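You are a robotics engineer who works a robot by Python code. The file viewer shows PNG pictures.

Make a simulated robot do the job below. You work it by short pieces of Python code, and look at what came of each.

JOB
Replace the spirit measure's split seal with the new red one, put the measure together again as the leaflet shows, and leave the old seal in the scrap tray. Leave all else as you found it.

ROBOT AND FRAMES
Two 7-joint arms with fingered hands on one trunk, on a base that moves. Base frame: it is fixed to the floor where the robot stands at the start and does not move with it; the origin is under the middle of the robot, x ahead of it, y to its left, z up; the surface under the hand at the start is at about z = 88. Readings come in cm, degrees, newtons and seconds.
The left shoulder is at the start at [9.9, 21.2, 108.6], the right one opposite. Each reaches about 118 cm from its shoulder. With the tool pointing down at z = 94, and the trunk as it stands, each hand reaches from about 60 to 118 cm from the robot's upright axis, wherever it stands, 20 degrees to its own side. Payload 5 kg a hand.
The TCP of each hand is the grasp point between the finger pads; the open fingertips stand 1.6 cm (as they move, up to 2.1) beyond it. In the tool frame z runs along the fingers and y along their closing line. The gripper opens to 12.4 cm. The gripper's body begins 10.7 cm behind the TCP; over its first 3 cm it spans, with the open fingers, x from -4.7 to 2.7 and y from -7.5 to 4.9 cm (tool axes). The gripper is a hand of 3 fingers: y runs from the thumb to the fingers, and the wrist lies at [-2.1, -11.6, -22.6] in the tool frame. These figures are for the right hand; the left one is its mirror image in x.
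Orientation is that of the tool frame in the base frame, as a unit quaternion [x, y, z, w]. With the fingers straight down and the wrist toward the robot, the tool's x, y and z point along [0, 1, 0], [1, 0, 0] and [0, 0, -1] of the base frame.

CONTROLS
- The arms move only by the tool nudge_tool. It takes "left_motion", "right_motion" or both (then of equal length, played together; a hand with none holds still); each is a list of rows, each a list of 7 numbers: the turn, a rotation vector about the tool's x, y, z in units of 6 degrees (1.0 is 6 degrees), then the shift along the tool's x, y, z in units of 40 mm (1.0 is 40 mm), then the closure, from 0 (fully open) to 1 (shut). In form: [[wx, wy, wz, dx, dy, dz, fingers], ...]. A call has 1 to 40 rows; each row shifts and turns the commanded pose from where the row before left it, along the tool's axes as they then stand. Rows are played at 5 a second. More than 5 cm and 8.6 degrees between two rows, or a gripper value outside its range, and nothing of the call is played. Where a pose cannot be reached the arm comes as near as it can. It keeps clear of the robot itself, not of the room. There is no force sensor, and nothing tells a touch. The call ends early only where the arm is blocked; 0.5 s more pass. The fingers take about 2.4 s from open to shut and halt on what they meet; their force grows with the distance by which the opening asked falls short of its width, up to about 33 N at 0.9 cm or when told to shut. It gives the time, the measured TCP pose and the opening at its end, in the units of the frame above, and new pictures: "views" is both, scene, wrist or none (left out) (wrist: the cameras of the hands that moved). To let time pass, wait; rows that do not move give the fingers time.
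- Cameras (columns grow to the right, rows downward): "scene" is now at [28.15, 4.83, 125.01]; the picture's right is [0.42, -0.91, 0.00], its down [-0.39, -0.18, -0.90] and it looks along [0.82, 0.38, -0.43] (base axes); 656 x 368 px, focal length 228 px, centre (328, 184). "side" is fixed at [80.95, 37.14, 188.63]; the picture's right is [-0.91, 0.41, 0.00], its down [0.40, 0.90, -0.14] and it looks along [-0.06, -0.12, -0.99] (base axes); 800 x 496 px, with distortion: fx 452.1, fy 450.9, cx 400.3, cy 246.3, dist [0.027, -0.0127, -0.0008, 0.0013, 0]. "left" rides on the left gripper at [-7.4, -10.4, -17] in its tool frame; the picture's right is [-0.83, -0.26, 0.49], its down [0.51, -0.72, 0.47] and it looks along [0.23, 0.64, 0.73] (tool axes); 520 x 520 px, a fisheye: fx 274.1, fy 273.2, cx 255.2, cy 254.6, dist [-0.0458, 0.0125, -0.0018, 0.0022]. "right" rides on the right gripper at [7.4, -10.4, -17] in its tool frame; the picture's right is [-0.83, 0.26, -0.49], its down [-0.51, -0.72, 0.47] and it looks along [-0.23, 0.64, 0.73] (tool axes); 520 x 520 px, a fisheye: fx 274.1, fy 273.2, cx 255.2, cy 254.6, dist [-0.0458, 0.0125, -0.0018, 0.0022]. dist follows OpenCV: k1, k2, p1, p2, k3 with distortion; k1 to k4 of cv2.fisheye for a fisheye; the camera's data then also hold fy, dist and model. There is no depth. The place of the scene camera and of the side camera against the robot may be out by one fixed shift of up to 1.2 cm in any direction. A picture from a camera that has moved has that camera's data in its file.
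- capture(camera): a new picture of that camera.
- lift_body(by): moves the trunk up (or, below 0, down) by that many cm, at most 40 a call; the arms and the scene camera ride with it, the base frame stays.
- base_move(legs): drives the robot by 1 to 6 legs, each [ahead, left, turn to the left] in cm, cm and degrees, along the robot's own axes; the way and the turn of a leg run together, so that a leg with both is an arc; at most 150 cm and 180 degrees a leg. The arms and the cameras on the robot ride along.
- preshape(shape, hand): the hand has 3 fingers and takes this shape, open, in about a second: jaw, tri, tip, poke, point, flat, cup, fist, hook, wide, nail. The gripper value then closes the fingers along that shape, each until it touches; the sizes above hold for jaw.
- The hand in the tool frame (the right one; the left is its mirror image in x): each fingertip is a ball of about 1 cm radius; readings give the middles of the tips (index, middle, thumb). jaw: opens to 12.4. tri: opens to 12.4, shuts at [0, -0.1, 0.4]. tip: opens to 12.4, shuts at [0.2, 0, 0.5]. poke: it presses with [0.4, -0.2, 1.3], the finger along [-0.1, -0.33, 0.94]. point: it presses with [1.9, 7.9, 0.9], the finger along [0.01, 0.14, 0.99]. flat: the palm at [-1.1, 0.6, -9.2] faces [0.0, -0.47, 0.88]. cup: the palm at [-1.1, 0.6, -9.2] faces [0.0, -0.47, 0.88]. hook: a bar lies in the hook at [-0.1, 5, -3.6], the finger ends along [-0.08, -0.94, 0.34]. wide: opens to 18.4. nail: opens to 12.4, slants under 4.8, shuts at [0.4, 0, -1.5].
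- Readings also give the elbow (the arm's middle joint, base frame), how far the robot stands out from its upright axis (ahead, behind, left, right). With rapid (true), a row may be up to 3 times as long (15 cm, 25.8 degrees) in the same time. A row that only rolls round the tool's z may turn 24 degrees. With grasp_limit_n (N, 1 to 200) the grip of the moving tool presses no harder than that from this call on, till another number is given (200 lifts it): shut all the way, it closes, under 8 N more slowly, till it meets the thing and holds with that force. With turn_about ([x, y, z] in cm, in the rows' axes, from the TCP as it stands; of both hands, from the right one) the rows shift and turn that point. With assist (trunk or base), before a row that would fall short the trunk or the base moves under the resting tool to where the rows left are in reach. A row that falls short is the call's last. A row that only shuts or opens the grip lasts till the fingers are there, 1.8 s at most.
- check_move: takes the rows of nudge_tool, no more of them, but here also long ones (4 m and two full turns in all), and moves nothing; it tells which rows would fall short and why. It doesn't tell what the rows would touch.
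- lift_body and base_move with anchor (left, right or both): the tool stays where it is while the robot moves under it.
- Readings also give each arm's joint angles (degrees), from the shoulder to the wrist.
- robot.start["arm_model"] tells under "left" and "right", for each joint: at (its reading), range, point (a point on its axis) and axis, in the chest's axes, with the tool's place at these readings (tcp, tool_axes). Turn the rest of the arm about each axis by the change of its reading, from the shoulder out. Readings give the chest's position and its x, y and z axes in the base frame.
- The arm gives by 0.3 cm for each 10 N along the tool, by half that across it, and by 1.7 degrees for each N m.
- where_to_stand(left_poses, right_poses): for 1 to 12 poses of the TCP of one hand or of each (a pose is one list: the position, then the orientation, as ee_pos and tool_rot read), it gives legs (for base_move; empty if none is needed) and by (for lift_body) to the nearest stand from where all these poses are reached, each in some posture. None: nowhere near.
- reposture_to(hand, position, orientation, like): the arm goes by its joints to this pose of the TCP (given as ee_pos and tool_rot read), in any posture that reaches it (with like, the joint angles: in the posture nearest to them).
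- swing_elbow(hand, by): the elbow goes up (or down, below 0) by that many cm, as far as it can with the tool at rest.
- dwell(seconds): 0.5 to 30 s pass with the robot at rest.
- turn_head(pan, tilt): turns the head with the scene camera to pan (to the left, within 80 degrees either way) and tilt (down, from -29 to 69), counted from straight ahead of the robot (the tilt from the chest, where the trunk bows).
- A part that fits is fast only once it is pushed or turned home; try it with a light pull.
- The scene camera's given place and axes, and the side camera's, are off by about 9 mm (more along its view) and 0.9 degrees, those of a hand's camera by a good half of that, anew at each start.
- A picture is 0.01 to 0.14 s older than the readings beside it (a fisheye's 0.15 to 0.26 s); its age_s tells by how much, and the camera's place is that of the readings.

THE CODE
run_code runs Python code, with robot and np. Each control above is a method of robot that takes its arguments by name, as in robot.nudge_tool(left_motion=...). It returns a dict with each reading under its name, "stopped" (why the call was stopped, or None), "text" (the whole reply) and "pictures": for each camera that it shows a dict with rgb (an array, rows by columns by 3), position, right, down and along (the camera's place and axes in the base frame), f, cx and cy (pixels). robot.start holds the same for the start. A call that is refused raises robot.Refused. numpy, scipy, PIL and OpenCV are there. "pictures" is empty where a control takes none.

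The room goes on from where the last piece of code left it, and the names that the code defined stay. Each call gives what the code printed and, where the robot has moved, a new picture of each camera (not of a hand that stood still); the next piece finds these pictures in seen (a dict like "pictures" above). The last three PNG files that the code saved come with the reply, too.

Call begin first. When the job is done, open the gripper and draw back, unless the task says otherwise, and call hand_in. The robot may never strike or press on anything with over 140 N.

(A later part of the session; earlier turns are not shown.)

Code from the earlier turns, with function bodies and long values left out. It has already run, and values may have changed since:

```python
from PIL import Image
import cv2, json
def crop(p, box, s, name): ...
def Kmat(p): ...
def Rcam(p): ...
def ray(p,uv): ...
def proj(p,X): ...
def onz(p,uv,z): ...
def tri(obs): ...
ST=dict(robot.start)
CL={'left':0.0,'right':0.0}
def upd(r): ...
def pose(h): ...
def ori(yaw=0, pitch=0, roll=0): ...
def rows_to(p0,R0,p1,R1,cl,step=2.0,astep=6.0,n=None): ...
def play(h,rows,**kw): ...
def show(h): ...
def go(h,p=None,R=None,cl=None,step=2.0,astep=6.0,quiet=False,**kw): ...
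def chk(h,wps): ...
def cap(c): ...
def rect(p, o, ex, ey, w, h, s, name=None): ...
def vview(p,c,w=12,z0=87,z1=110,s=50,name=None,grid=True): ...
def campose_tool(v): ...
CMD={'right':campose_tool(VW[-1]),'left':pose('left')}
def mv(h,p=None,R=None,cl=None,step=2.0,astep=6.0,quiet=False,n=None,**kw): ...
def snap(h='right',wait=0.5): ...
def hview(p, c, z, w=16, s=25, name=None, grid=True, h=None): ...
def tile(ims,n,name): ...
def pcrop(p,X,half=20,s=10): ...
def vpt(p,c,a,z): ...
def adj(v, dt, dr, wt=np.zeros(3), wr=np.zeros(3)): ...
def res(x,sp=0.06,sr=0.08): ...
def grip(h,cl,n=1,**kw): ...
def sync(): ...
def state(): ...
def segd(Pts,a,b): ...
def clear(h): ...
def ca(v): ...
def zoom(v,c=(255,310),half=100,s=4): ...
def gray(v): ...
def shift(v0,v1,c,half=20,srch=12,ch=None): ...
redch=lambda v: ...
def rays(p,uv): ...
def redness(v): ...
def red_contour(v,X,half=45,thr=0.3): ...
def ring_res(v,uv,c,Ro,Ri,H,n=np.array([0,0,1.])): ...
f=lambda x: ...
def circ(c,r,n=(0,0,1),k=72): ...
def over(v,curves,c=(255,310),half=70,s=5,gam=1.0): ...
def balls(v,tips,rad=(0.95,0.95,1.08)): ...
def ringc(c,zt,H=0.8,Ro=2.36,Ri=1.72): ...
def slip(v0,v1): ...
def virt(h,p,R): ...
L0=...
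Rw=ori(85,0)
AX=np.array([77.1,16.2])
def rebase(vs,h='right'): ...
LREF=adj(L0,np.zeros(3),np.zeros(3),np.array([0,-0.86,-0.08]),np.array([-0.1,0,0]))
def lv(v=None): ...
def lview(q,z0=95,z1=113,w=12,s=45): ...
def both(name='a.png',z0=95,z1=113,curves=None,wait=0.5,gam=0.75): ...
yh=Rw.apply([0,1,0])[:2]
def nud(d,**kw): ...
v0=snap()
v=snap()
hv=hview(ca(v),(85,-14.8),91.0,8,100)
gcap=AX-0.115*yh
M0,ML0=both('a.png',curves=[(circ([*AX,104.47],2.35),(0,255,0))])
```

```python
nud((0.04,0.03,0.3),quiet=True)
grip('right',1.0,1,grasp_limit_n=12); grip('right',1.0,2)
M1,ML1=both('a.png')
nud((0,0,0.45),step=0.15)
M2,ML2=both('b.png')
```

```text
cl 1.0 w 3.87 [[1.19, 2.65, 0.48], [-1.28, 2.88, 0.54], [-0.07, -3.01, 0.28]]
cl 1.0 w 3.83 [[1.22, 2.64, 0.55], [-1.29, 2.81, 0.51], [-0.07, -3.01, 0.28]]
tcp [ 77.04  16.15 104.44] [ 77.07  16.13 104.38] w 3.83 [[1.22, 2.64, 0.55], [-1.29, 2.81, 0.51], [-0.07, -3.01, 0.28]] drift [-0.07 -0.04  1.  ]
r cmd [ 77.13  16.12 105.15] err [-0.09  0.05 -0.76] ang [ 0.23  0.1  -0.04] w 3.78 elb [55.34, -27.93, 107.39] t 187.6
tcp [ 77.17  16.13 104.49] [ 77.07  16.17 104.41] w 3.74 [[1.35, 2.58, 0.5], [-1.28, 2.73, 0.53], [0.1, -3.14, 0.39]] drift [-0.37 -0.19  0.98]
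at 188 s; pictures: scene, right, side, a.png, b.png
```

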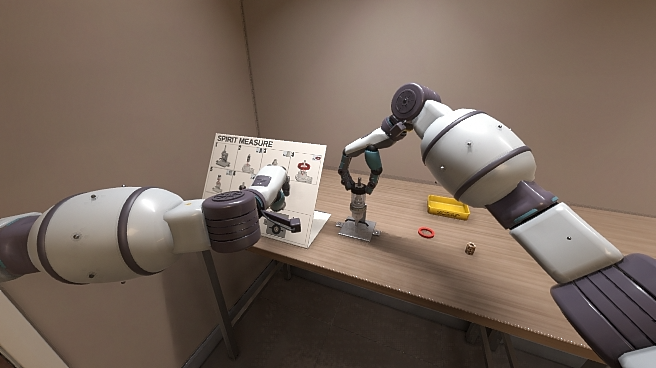

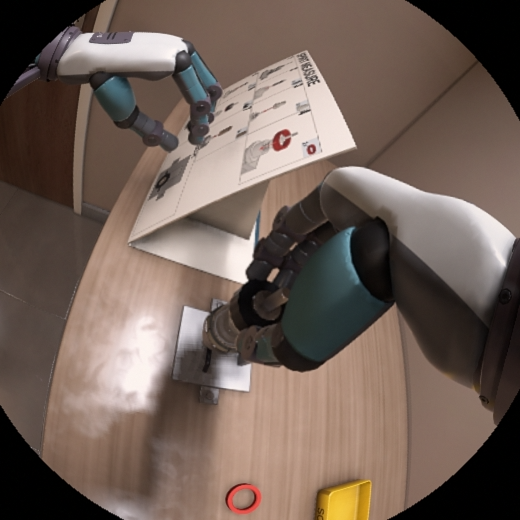

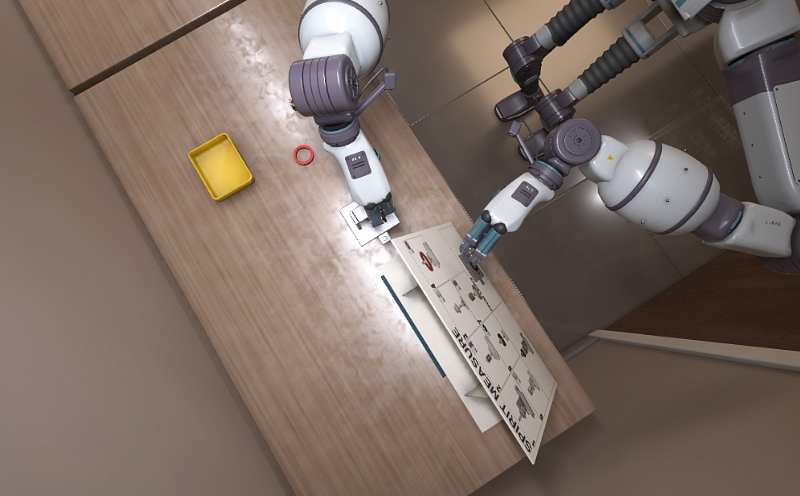

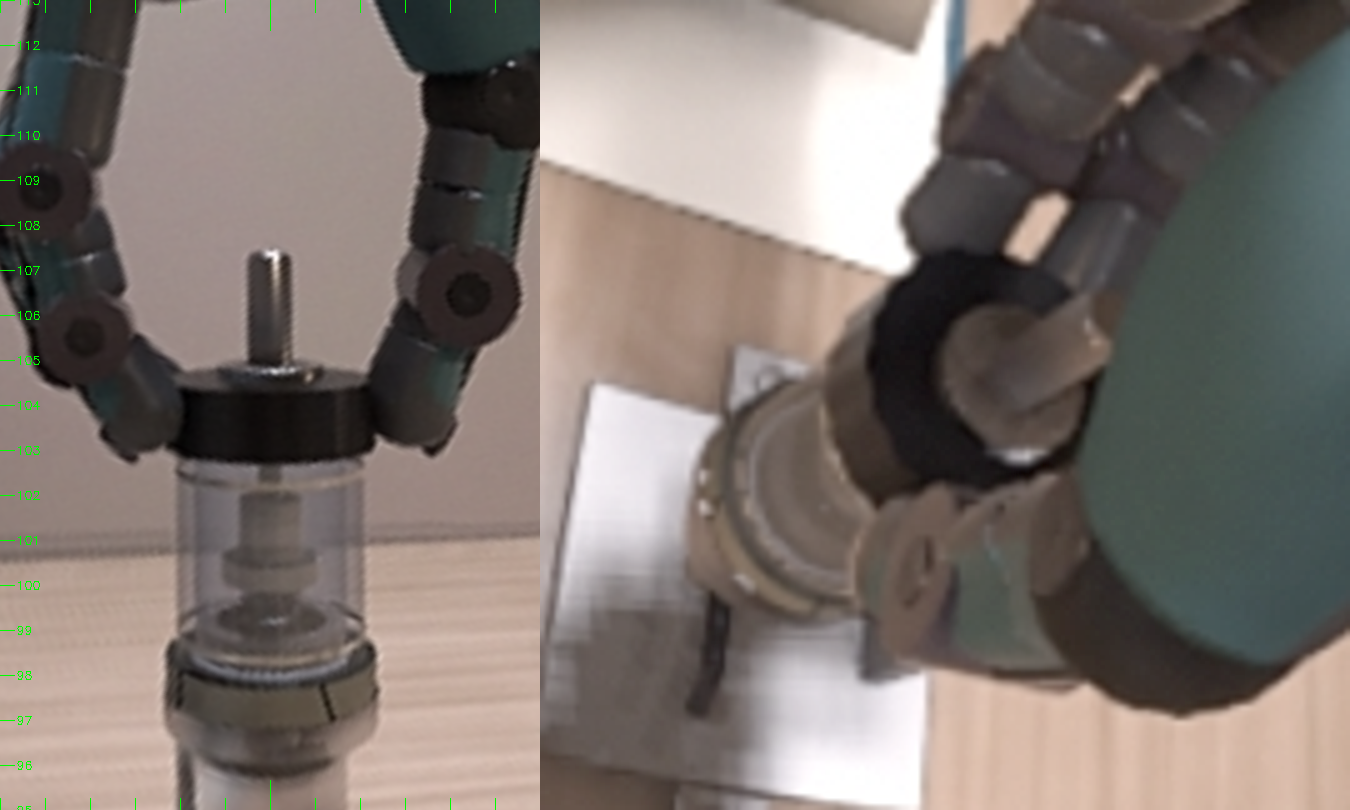

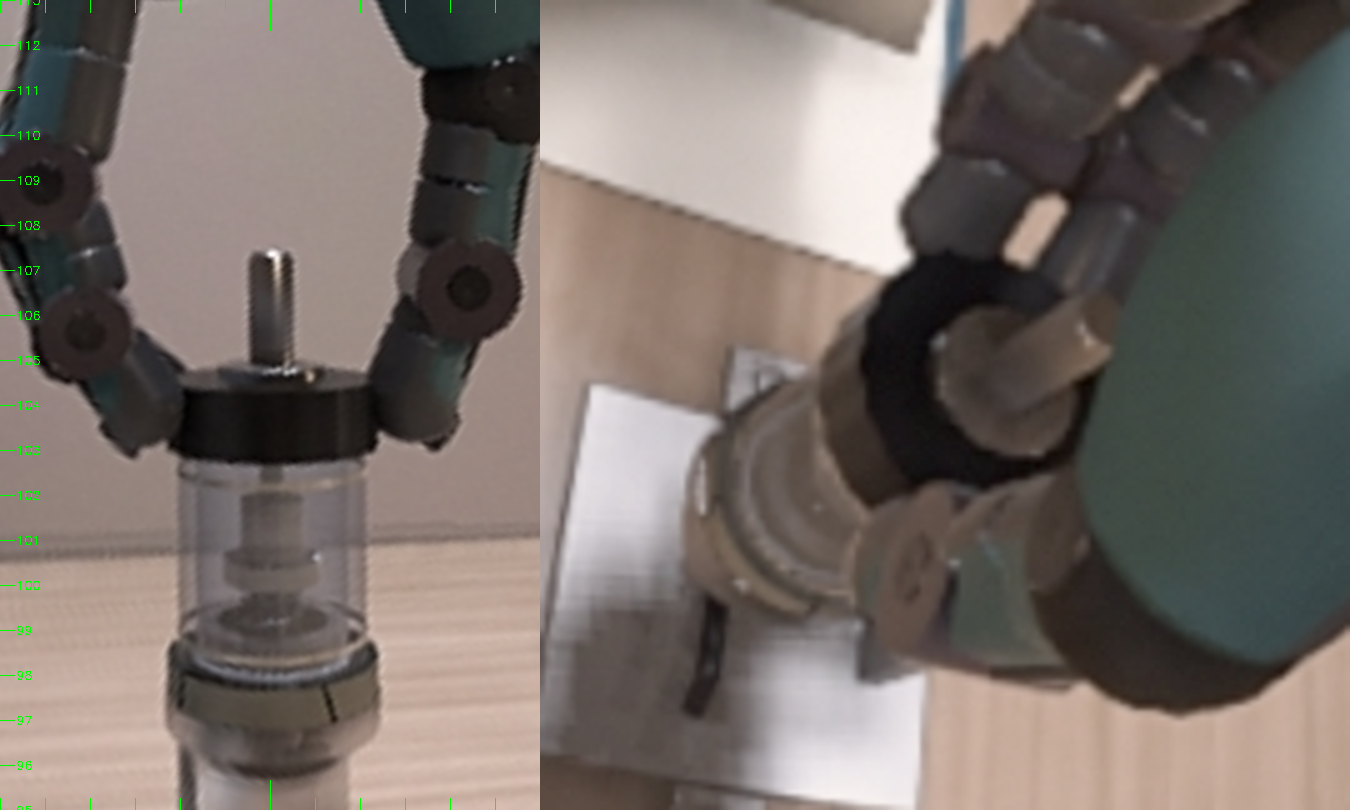

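```python
nud((0,0,-0.45),quiet=True)
OFF=CMD['right'][0][:2]-gcap
YAW=85
def tcp_at(yaw,off=0.115): return AX+OFF-off*ori(yaw).apply([0,1,0])[:2]
def turn(y1,dz=0,cl=None,astep=6,**kw):
    global YAW
    n=int(np.ceil(abs(y1-YAW)/astep)); p0,R0=CMD['right']; z0=p0[2]; rows=[]
    for i in range(1,n+1):
        y=YAW+(y1-YAW)*i/n; p=np.array([*tcp_at(y),z0+dz*i/n]); R=ori(y)
        rows+=rows_to(p0,R0,p,R,CL['right'] if cl is None else cl,n=1); p0,R0=p,R
    r=play('right',rows,**kw); CMD['right']=(p0,R0); YAW=y1; p2,R2=pose('right')
    print('yaw',y1,'cmd',p0,'err',p2-p0,'ang',(R2*R0.inv()).as_rotvec(degrees=True),'w',ST['right_gripper_width'],'j',ST['right_joint angles'])
M2b=snap()
turn(103,astep=3)
M3,ML3=both('a.png')
def topv(v,z=104.47): 
    im=hview(ca(v),AX,z,7,100,grid=False); return (255*(im/255.)**0.6).astype(np.uint8)
tile([topv(M2b),topv(M3)],2,'b.png')
```

```text
yaw 103 cmd [ 77.17  16.12 104.7 ] err [-0.03  0.04 -0.39] ang [ 0.33  0.15 -0.14] w 3.84 j [112.2, -0.8, -49.9, 58.6, 84.7, -90.4, -43.2]
tcp [ 77.03  16.11 104.31] [ 77.11  16.17 104.31] w 3.85 [[1.19, 2.55, 0.43], [-1.31, 2.78, 0.46], [0.08, -3.16, 0.24]] drift [0.05 0.28 0.98]
at 191 s; pictures: scene, right, side, a.png, b.png
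```

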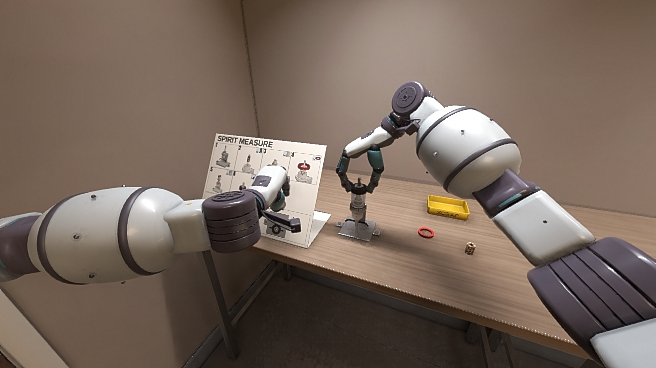

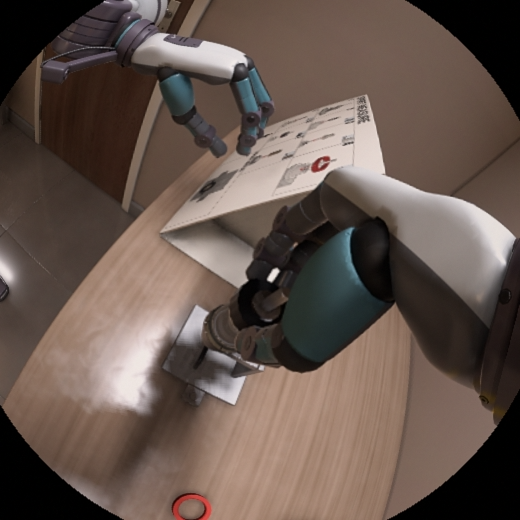

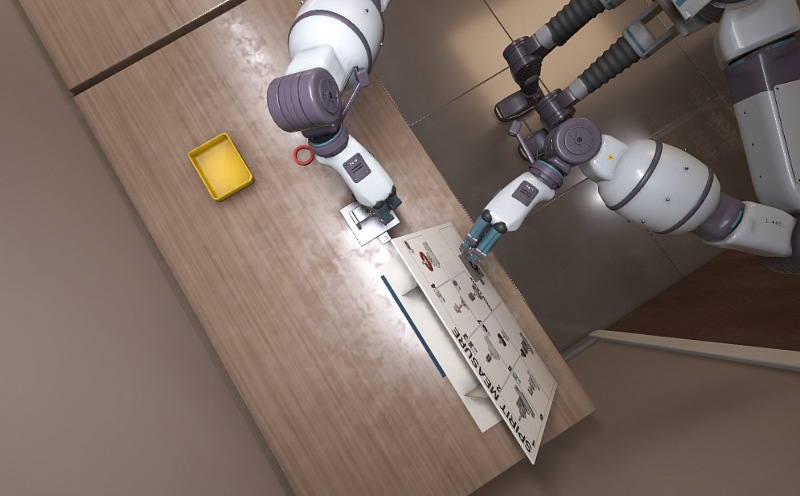

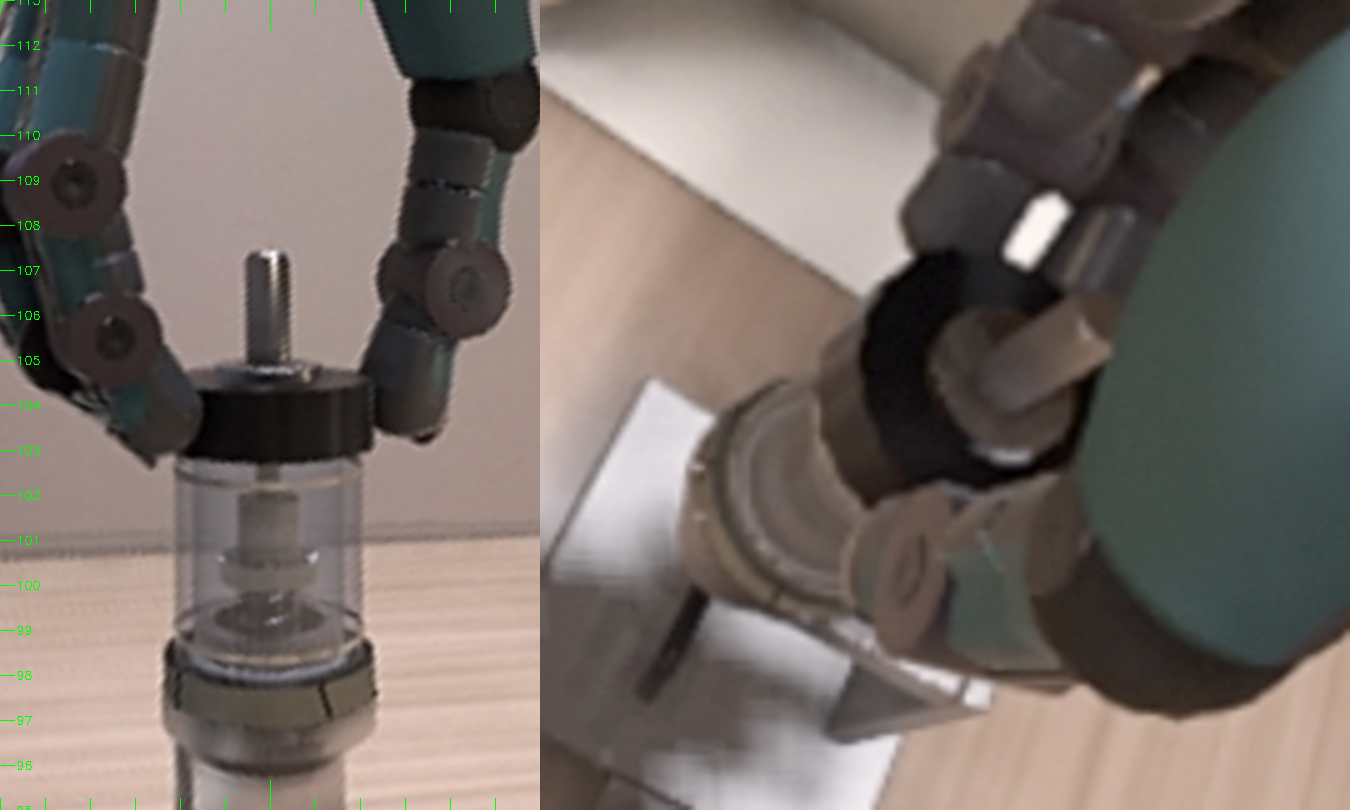

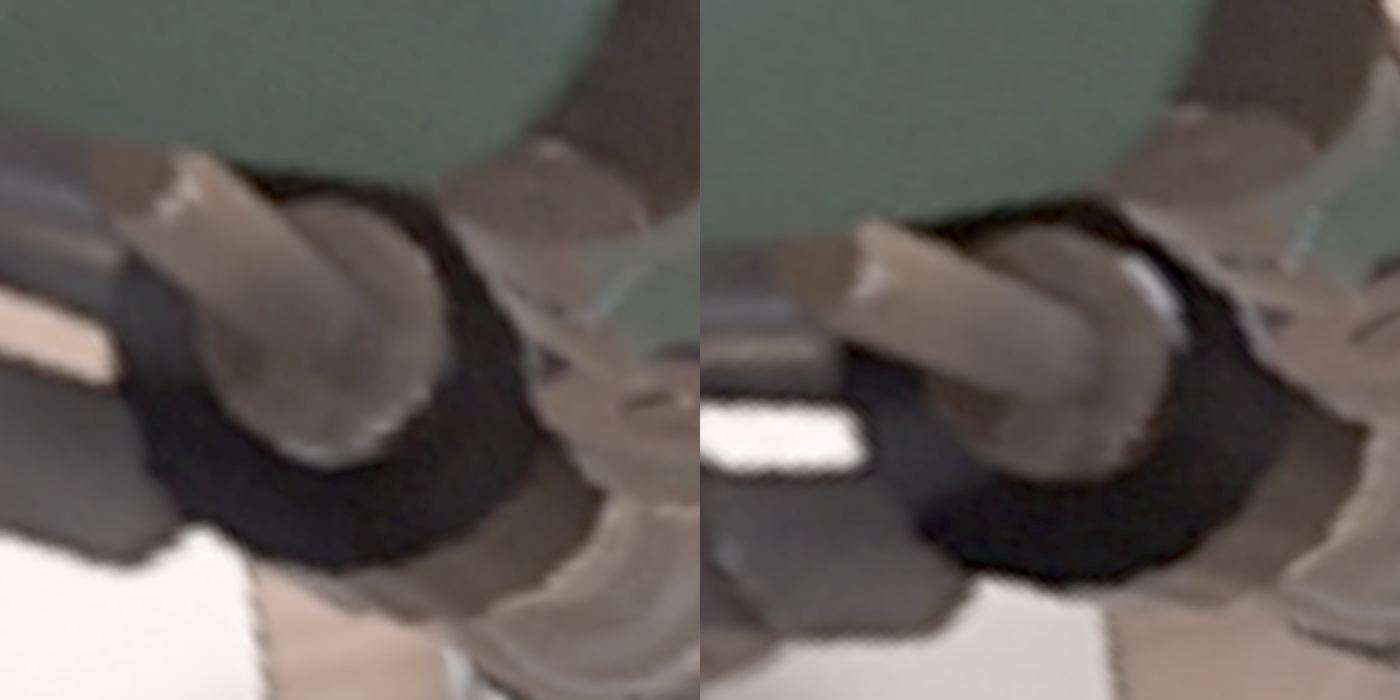

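```python
def lv(v=None):
    v=v or snap('left',0); q=dict(LREF); q['rgb']=v['rgb']
    s=shift(L0,v,(468,262),(24,20),6); q['cx']=LREF['cx']+s[0]; q['cy']=LREF['cy']+s[1]; q['drift']=s
    return q
def prof_edge(im,axis,lo,hi,a0,a1,sign):
    g=cv2.cvtColor(im,cv2.COLOR_RGB2GRAY).astype(float)
    p=g[:,a0:a1].mean(1) if axis==0 else g[a0:a1].mean(0)
    d=sign*np.gradient(cv2.GaussianBlur(p.reshape(-1,1),(1,0),0,sigmaY=2).ravel()); d[:lo]=0; d[hi:]=0
    i=d.argmax(); w=np.clip(d[i-6:i+7]-0.4*d[i],0,None); return (w*np.arange(i-6,i+7)).sum()/w.sum()
def tipz(q):
    im=vview(q,AX,w=4,z0=104,z1=111,s=60,grid=False)
    t=TIPT; m=cv2.matchTemplate(cv2.cvtColor(im,cv2.COLOR_RGB2GRAY),t,cv2.TM_CCOEFF_NORMED); j,i=np.unravel_index(m.argmax(),m.shape)
    return round((180-j)/60,3),round((i-70)/60,3),round(float(m.max()),2)
def capz(q):
    im=vview(q,AX,w=4,z0=101,z1=106,s=60,grid=False); return 106-prof_edge(im,0,100,230,40,200,1)/60
TIPT=cv2.cvtColor(vview(lv(ML1),AX,w=4,z0=104,z1=111,s=60,grid=False),cv2.COLOR_RGB2GRAY)[180:260,70:170]
for q in (ML0,ML1,ML2,ML3): print(tipz(lv(q)),capz(lv(q)))
chk('right',[((*gcap,104.5),ori(20))])
grip('right',0.5,1); grip('right',0.5,1)
turn(25,dz=-0.15,astep=8); clear('right')
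M4,ML4=both('a.png'); print(tipz(ML4),capz(ML4))
```

```text
(np.float64(-0.017), np.float64(-0.017), 0.99) 102.7104307936237
(np.float64(0.0), np.float64(0.0), 1.0) 102.72281310384064
(np.float64(0.017), np.float64(0.017), 0.99) 102.73688021322037
(np.float64(-0.033), np.float64(-0.033), 0.99) 102.70776031756522
every row is in reach
right fingertips at the last pose, as now bent (base frame): [[79.3, 18.1, 104.2], [80.3, 15.8, 104.1], [74.2, 15.0, 104.3]]
cl 0.5 w 6.09 [[1.26, 4.0, 0.49], [-1.34, 4.07, 0.48], [-0.04, -4.14, 0.36]]
cl 0.5 w 6.09 [[1.26, 4.0, 0.49], [-1.34, 4.07, 0.48], [-0.04, -4.14, 0.36]]
yaw 25 cmd [ 77.04  16.18 104.55] err [ 0.05  0.08 -0.41] ang [ 0.12  0.19 -0.09] w 6.11 j [111.7, 4.0, -59.9, 82.8, 45.4, -92.0, 45.1]
{'leaf': {'fore': 18.0, 'hand': 5.8, 'cam': 14.4}, 'meas': {'fore': 15.1, 'hand': -3.8, 'cam': 14.2}} elbow [ 55.69 -28.62 107.76]
tcp [ 77.17  16.25 104.3 ] [ 77.06  16.3  104.13] w 6.11 [[1.28, 4.09, 0.47], [-1.34, 4.07, 0.48], [-0.04, -4.14, 0.36]] drift [-0.02  0.19  0.98]
(np.float64(-2.617), np.float64(-0.1), 0.43) 102.7264143499552
at 196 s; pictures: scene, right, side, a.png
```

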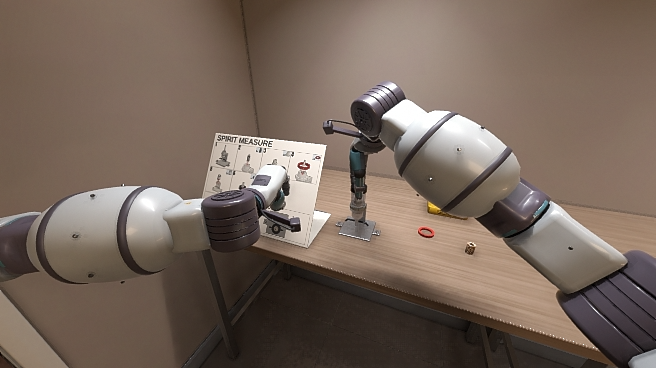

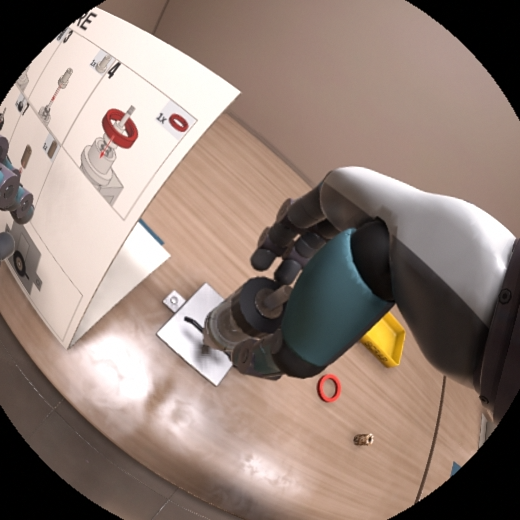

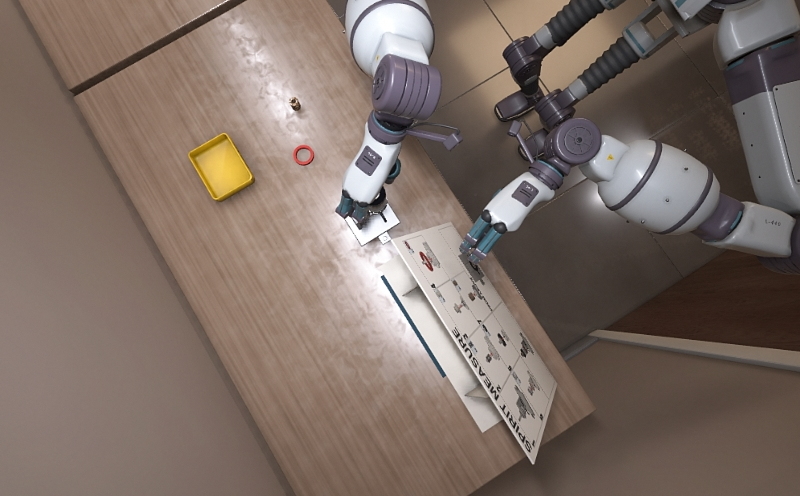

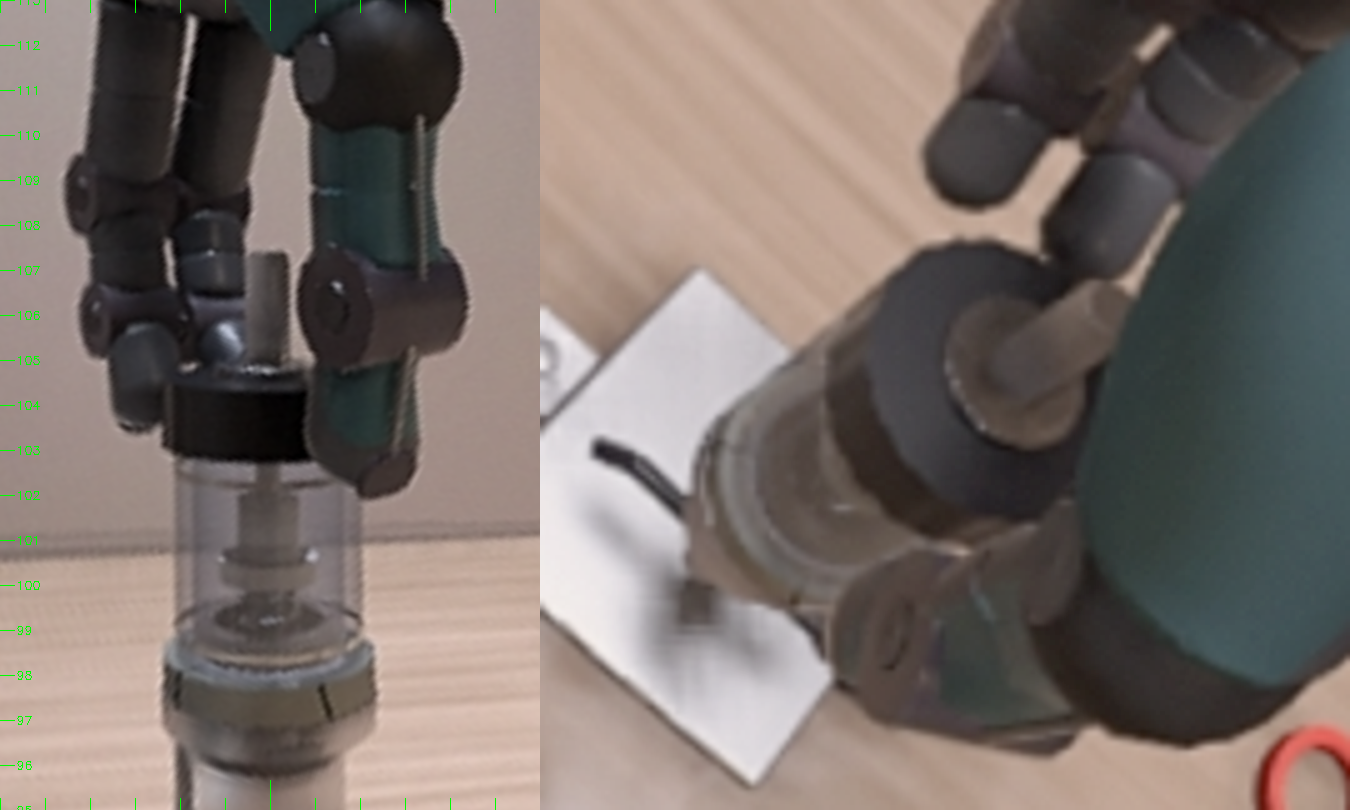

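```python
def rep(q): print('tip',[float(x) for x in tipz(q)],'capz %.3f'%capz(q))
grip('right',1.0,1,grasp_limit_n=15); grip('right',1.0,1)
N0=snap()
turn(60,dz=0.03,astep=5); N1=snap(); rep(lv()); print(ST['right_fingertips'])
turn(100,dz=0.03,astep=5)
N2,NL2=both('a.png'); rep(NL2)
tile([(255*(zoom(v,c=(258,305),half=45,s=6)/255.)**0.55).astype(np.uint8) for v in (N0,N1,N2)],3,'b.png')
```

```text
cl 1.0 w 3.99 [[1.23, 2.76, 0.44], [-1.27, 2.86, 0.46], [0.09, -3.04, 0.34]]
cl 1.0 w 3.97 [[1.23, 2.76, 0.44], [-1.27, 2.86, 0.46], [0.09, -3.04, 0.34]]
yaw 60 cmd [ 77.08  16.13 104.58] err [-0.07  0.1  -0.42] ang [-0.14 -0.08 -0.02] w 3.81 j [110.7, 5.7, -55.8, 77.8, 63.8, -81.7, 7.3]
tip [0.0, -0.017, 0.99] capz 102.730
[[1.34, 2.76, 0.5], [-1.21, 2.81, 0.43], [-0.04, -3.01, 0.22]]
yaw 100 cmd [ 77.16  16.12 104.61] err [-0.09 -0.05 -0.52] ang [0.1  0.12 0.1 ] w 3.8 j [112.1, 0.3, -51.3, 60.4, 84.7, -88.6, -40.0]
tcp [ 77.13  15.98 104.31] [ 77.07  16.07 104.1 ] w 3.8 [[1.34, 2.76, 0.5], [-1.21, 2.81, 0.43], [0.13, -3.11, 0.29]] drift [0.03 0.35 0.91]
tip [-0.017, -0.033, 0.98] capz 102.734
at 203 s; pictures: scene, right, side, a.png, b.png
```

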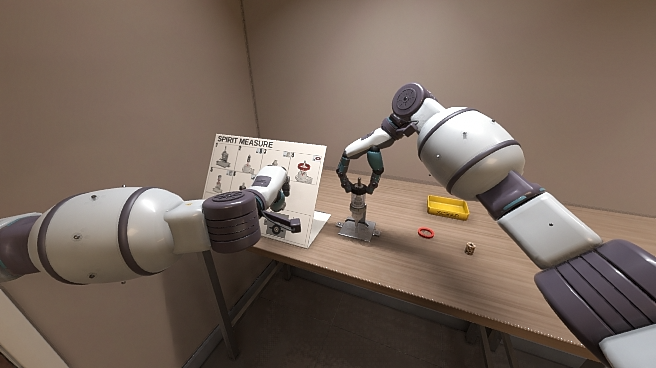

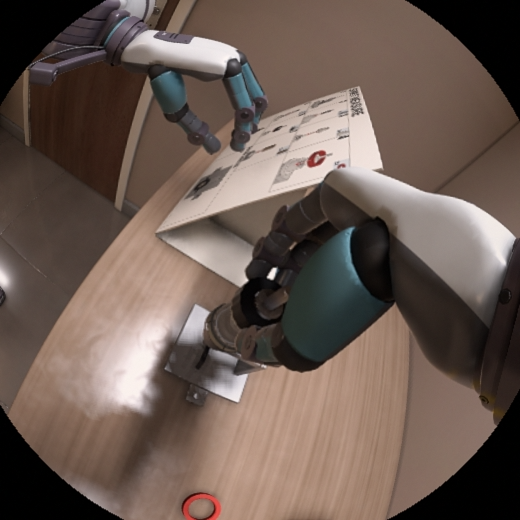

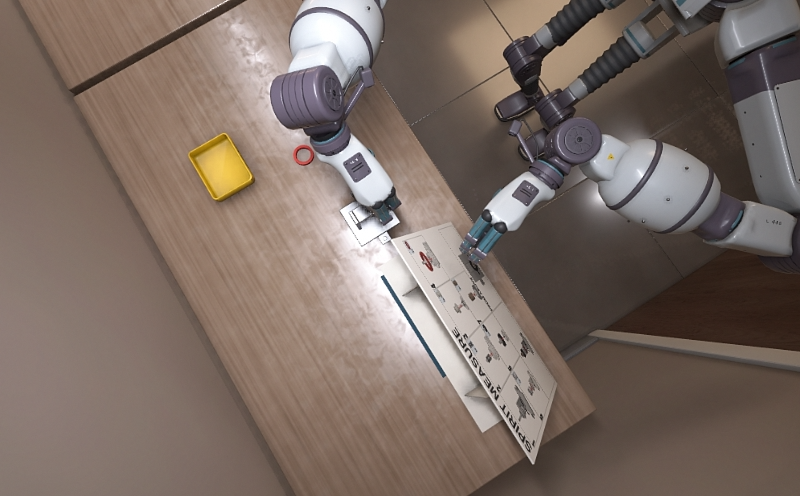

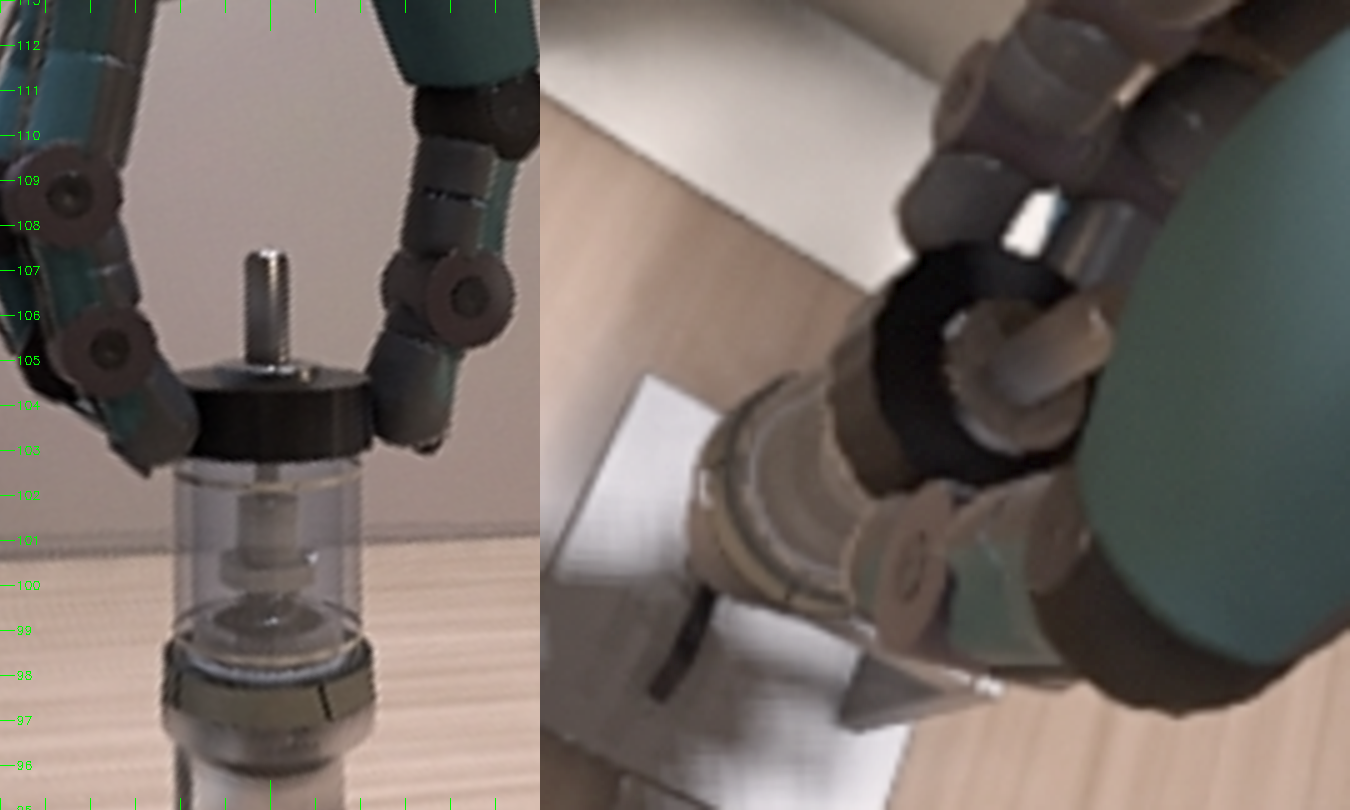

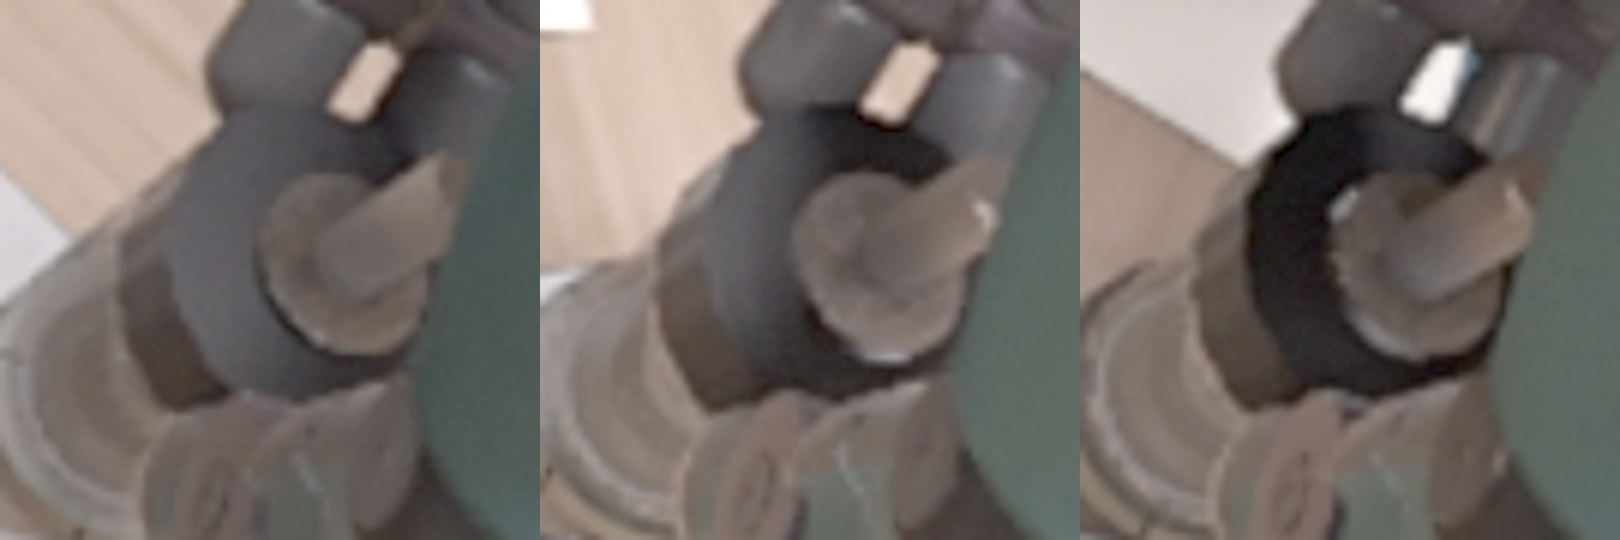

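```python
nud((0,0,0.4),step=0.15)
N3,NL3=both('a.png'); rep(NL3)
```

```text
!! off [ 0.04 -0.05 -0.82] clock: 203.7
left_ee_pos: [63.68, 32.9, 102.53]
left_tool_rot: [0.482, 0.798, 0.308, 0.188]
left_gripper_width: 1.3
left_shape: jaw
left_fingertips: [[-0.8, 1.56, 0.54], [1.52, 1.7, 0.42], [-0.01, -1.69, 0.34]]
left_joint angles: [88.8, 78.3, -59.7, 137.3, 4.7, -80.0, 85.5]
left_elbow: [11.22, 56.19
r cmd [ 77.16  16.12 105.01] err [ 0.04 -0.05 -0.82] ang [-0.02  0.23  0.1 ] w 3.8 elb [55.46, -26.21, 108.94] t 203.7
tcp [ 76.94  16.1  104.26] [ 77.21  16.07 104.18] w 3.8 [[1.34, 2.76, 0.5], [-1.21, 2.81, 0.43], [0.13, -3.11, 0.29]] drift [0.18 0.27 0.92]
tip [0.0, -0.017, 0.99] capz 102.752
at 204 s; pictures: scene, side, a.png
```

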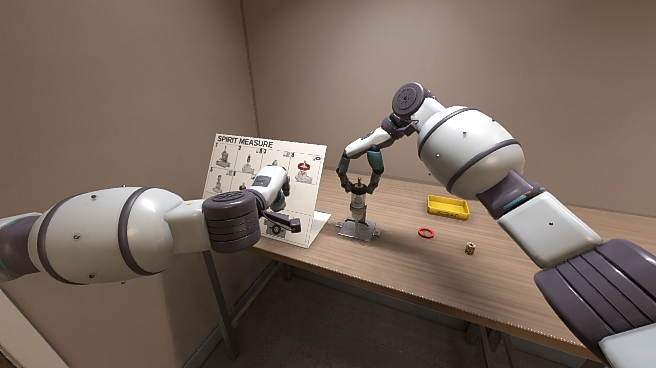

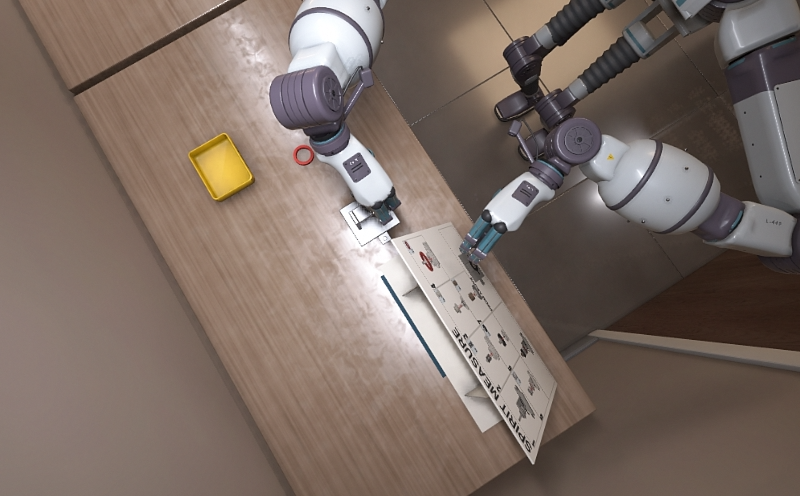

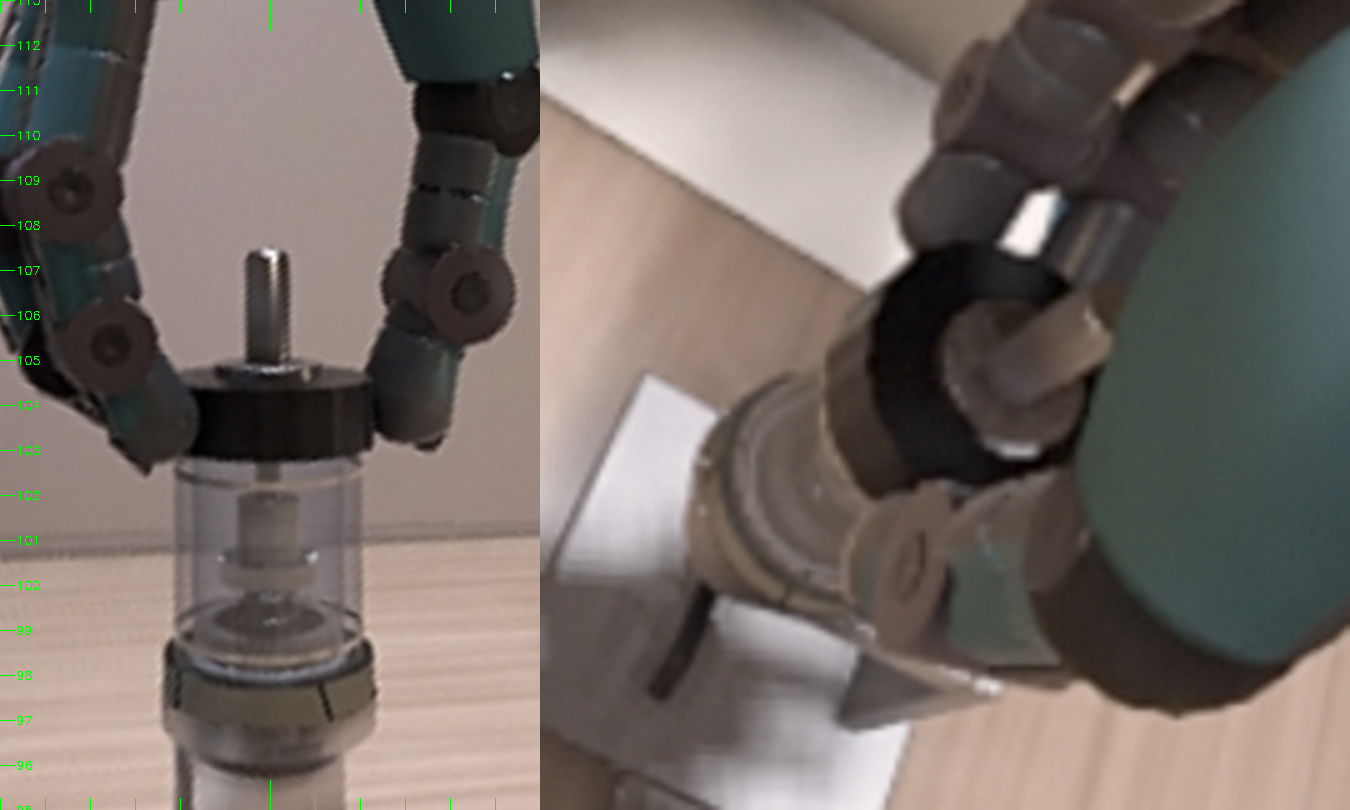

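```python
nud((0,0,-0.4),quiet=True)
TOT=93
def stroke_ccw(y0=22,y1=102,z=104.55,lift=0.2):
    global TOT
    grip('right',0.52,1); turn(y0,dz=z-CMD['right'][0][2],astep=8)
    grip('right',1.0,1,grasp_limit_n=15); nud((0,0,lift),quiet=True)
    turn(y1,dz=0.03,astep=5); TOT+=y1-y0; upd(robot.dwell(seconds=0.5)); q=lv(); print('TOTAL',TOT,end=' '); rep(q); return q
for k in range(3):
    q=stroke_ccw()
    if capz(q)>102.9: break
N4,NL4=both('a.png')
```

```text
cl 0.52 w 5.74 [[1.36, 3.86, 0.55], [-1.32, 3.9, 0.51], [0.0, -4.08, 0.43]]
yaw 22 cmd [ 77.03  16.19 104.55] err [ 0.01 -0.04 -0.31] ang [ 0.35 -0.1  -0.14] w 5.75 j [112.6, 4.1, -61.3, 83.1, 44.9, -92.6, 48.8]
cl 1.0 w 3.88 [[1.22, 2.84, 0.5], [-1.27, 2.96, 0.48], [0.0, -3.15, 0.42]]
yaw 102 cmd [ 77.16  16.12 104.78] err [ 0.02 -0.06 -0.54] ang [ 0.33  0.15 -0.18] w 3.63 j [112.9, 0.3, -52.0, 59.5, 86.4, -88.7, -41.8]
TOTAL 173 tip [0.083, -0.05, 0.98] capz 102.813
cl 0.52 w 5.87 [[1.3, 3.91, 0.51], [-1.21, 3.94, 0.51], [-0.04, -4.11, 0.38]]
yaw 22 cmd [ 77.03  16.19 104.55] err [ 0.02  0.03 -0.59] ang [-0.03  0.16 -0.08] w 5.89 j [112.7, 4.2, -62.0, 82.8, 45.4, -92.3, 49.0]
cl 1.0 w 3.72 [[1.16, 2.76, 0.53], [-1.19, 2.95, 0.53], [0.04, -2.95, 0.36]]
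yaw 102 cmd [ 77.16  16.12 104.78] err [-0.06 -0.14 -0.66] ang [0.1  0.13 0.17] w 3.91 j [112.8, 0.3, -52.3, 59.2, 86.6, -88.8, -42.2]
TOTAL 253 tip [0.117, -0.033, 0.99] capz 102.872
cl 0.52 w 5.85 [[1.2, 3.86, 0.37], [-1.24, 4.01, 0.48], [-0.04, -4.12, 0.38]]
yaw 22 cmd [ 77.03  16.19 104.55] err [-0.15  0.04 -0.39] ang [ 0.25 -0.03  0.02] w 5.87 j [114.0, 4.8, -63.5, 83.2, 46.8, -91.4, 49.9]
cl 1.0 w 3.79 [[1.28, 2.87, 0.54], [-1.31, 3.01, 0.51], [-0.02, -2.9, 0.18]]
yaw 102 cmd [ 77.16  16.12 104.78] err [-0.19 -0.14 -0.64] ang [-0.01  0.11 -0.18] w 3.62 j [113.6, 0.9, -53.8, 59.8, 87.9, -88.0, -41.4]
TOTAL 333 tip [0.15, -0.033, 0.98] capz 102.897
tcp [ 76.97  15.98 104.2 ] [ 76.97  15.98 104.14] w 3.62 [[1.23, 2.7, 0.42], [-1.29, 2.89, 0.44], [0.13, -3.0, 0.43]] drift [-0.06  0.09  0.92]
at 236 s; pictures: scene, side, a.png
```

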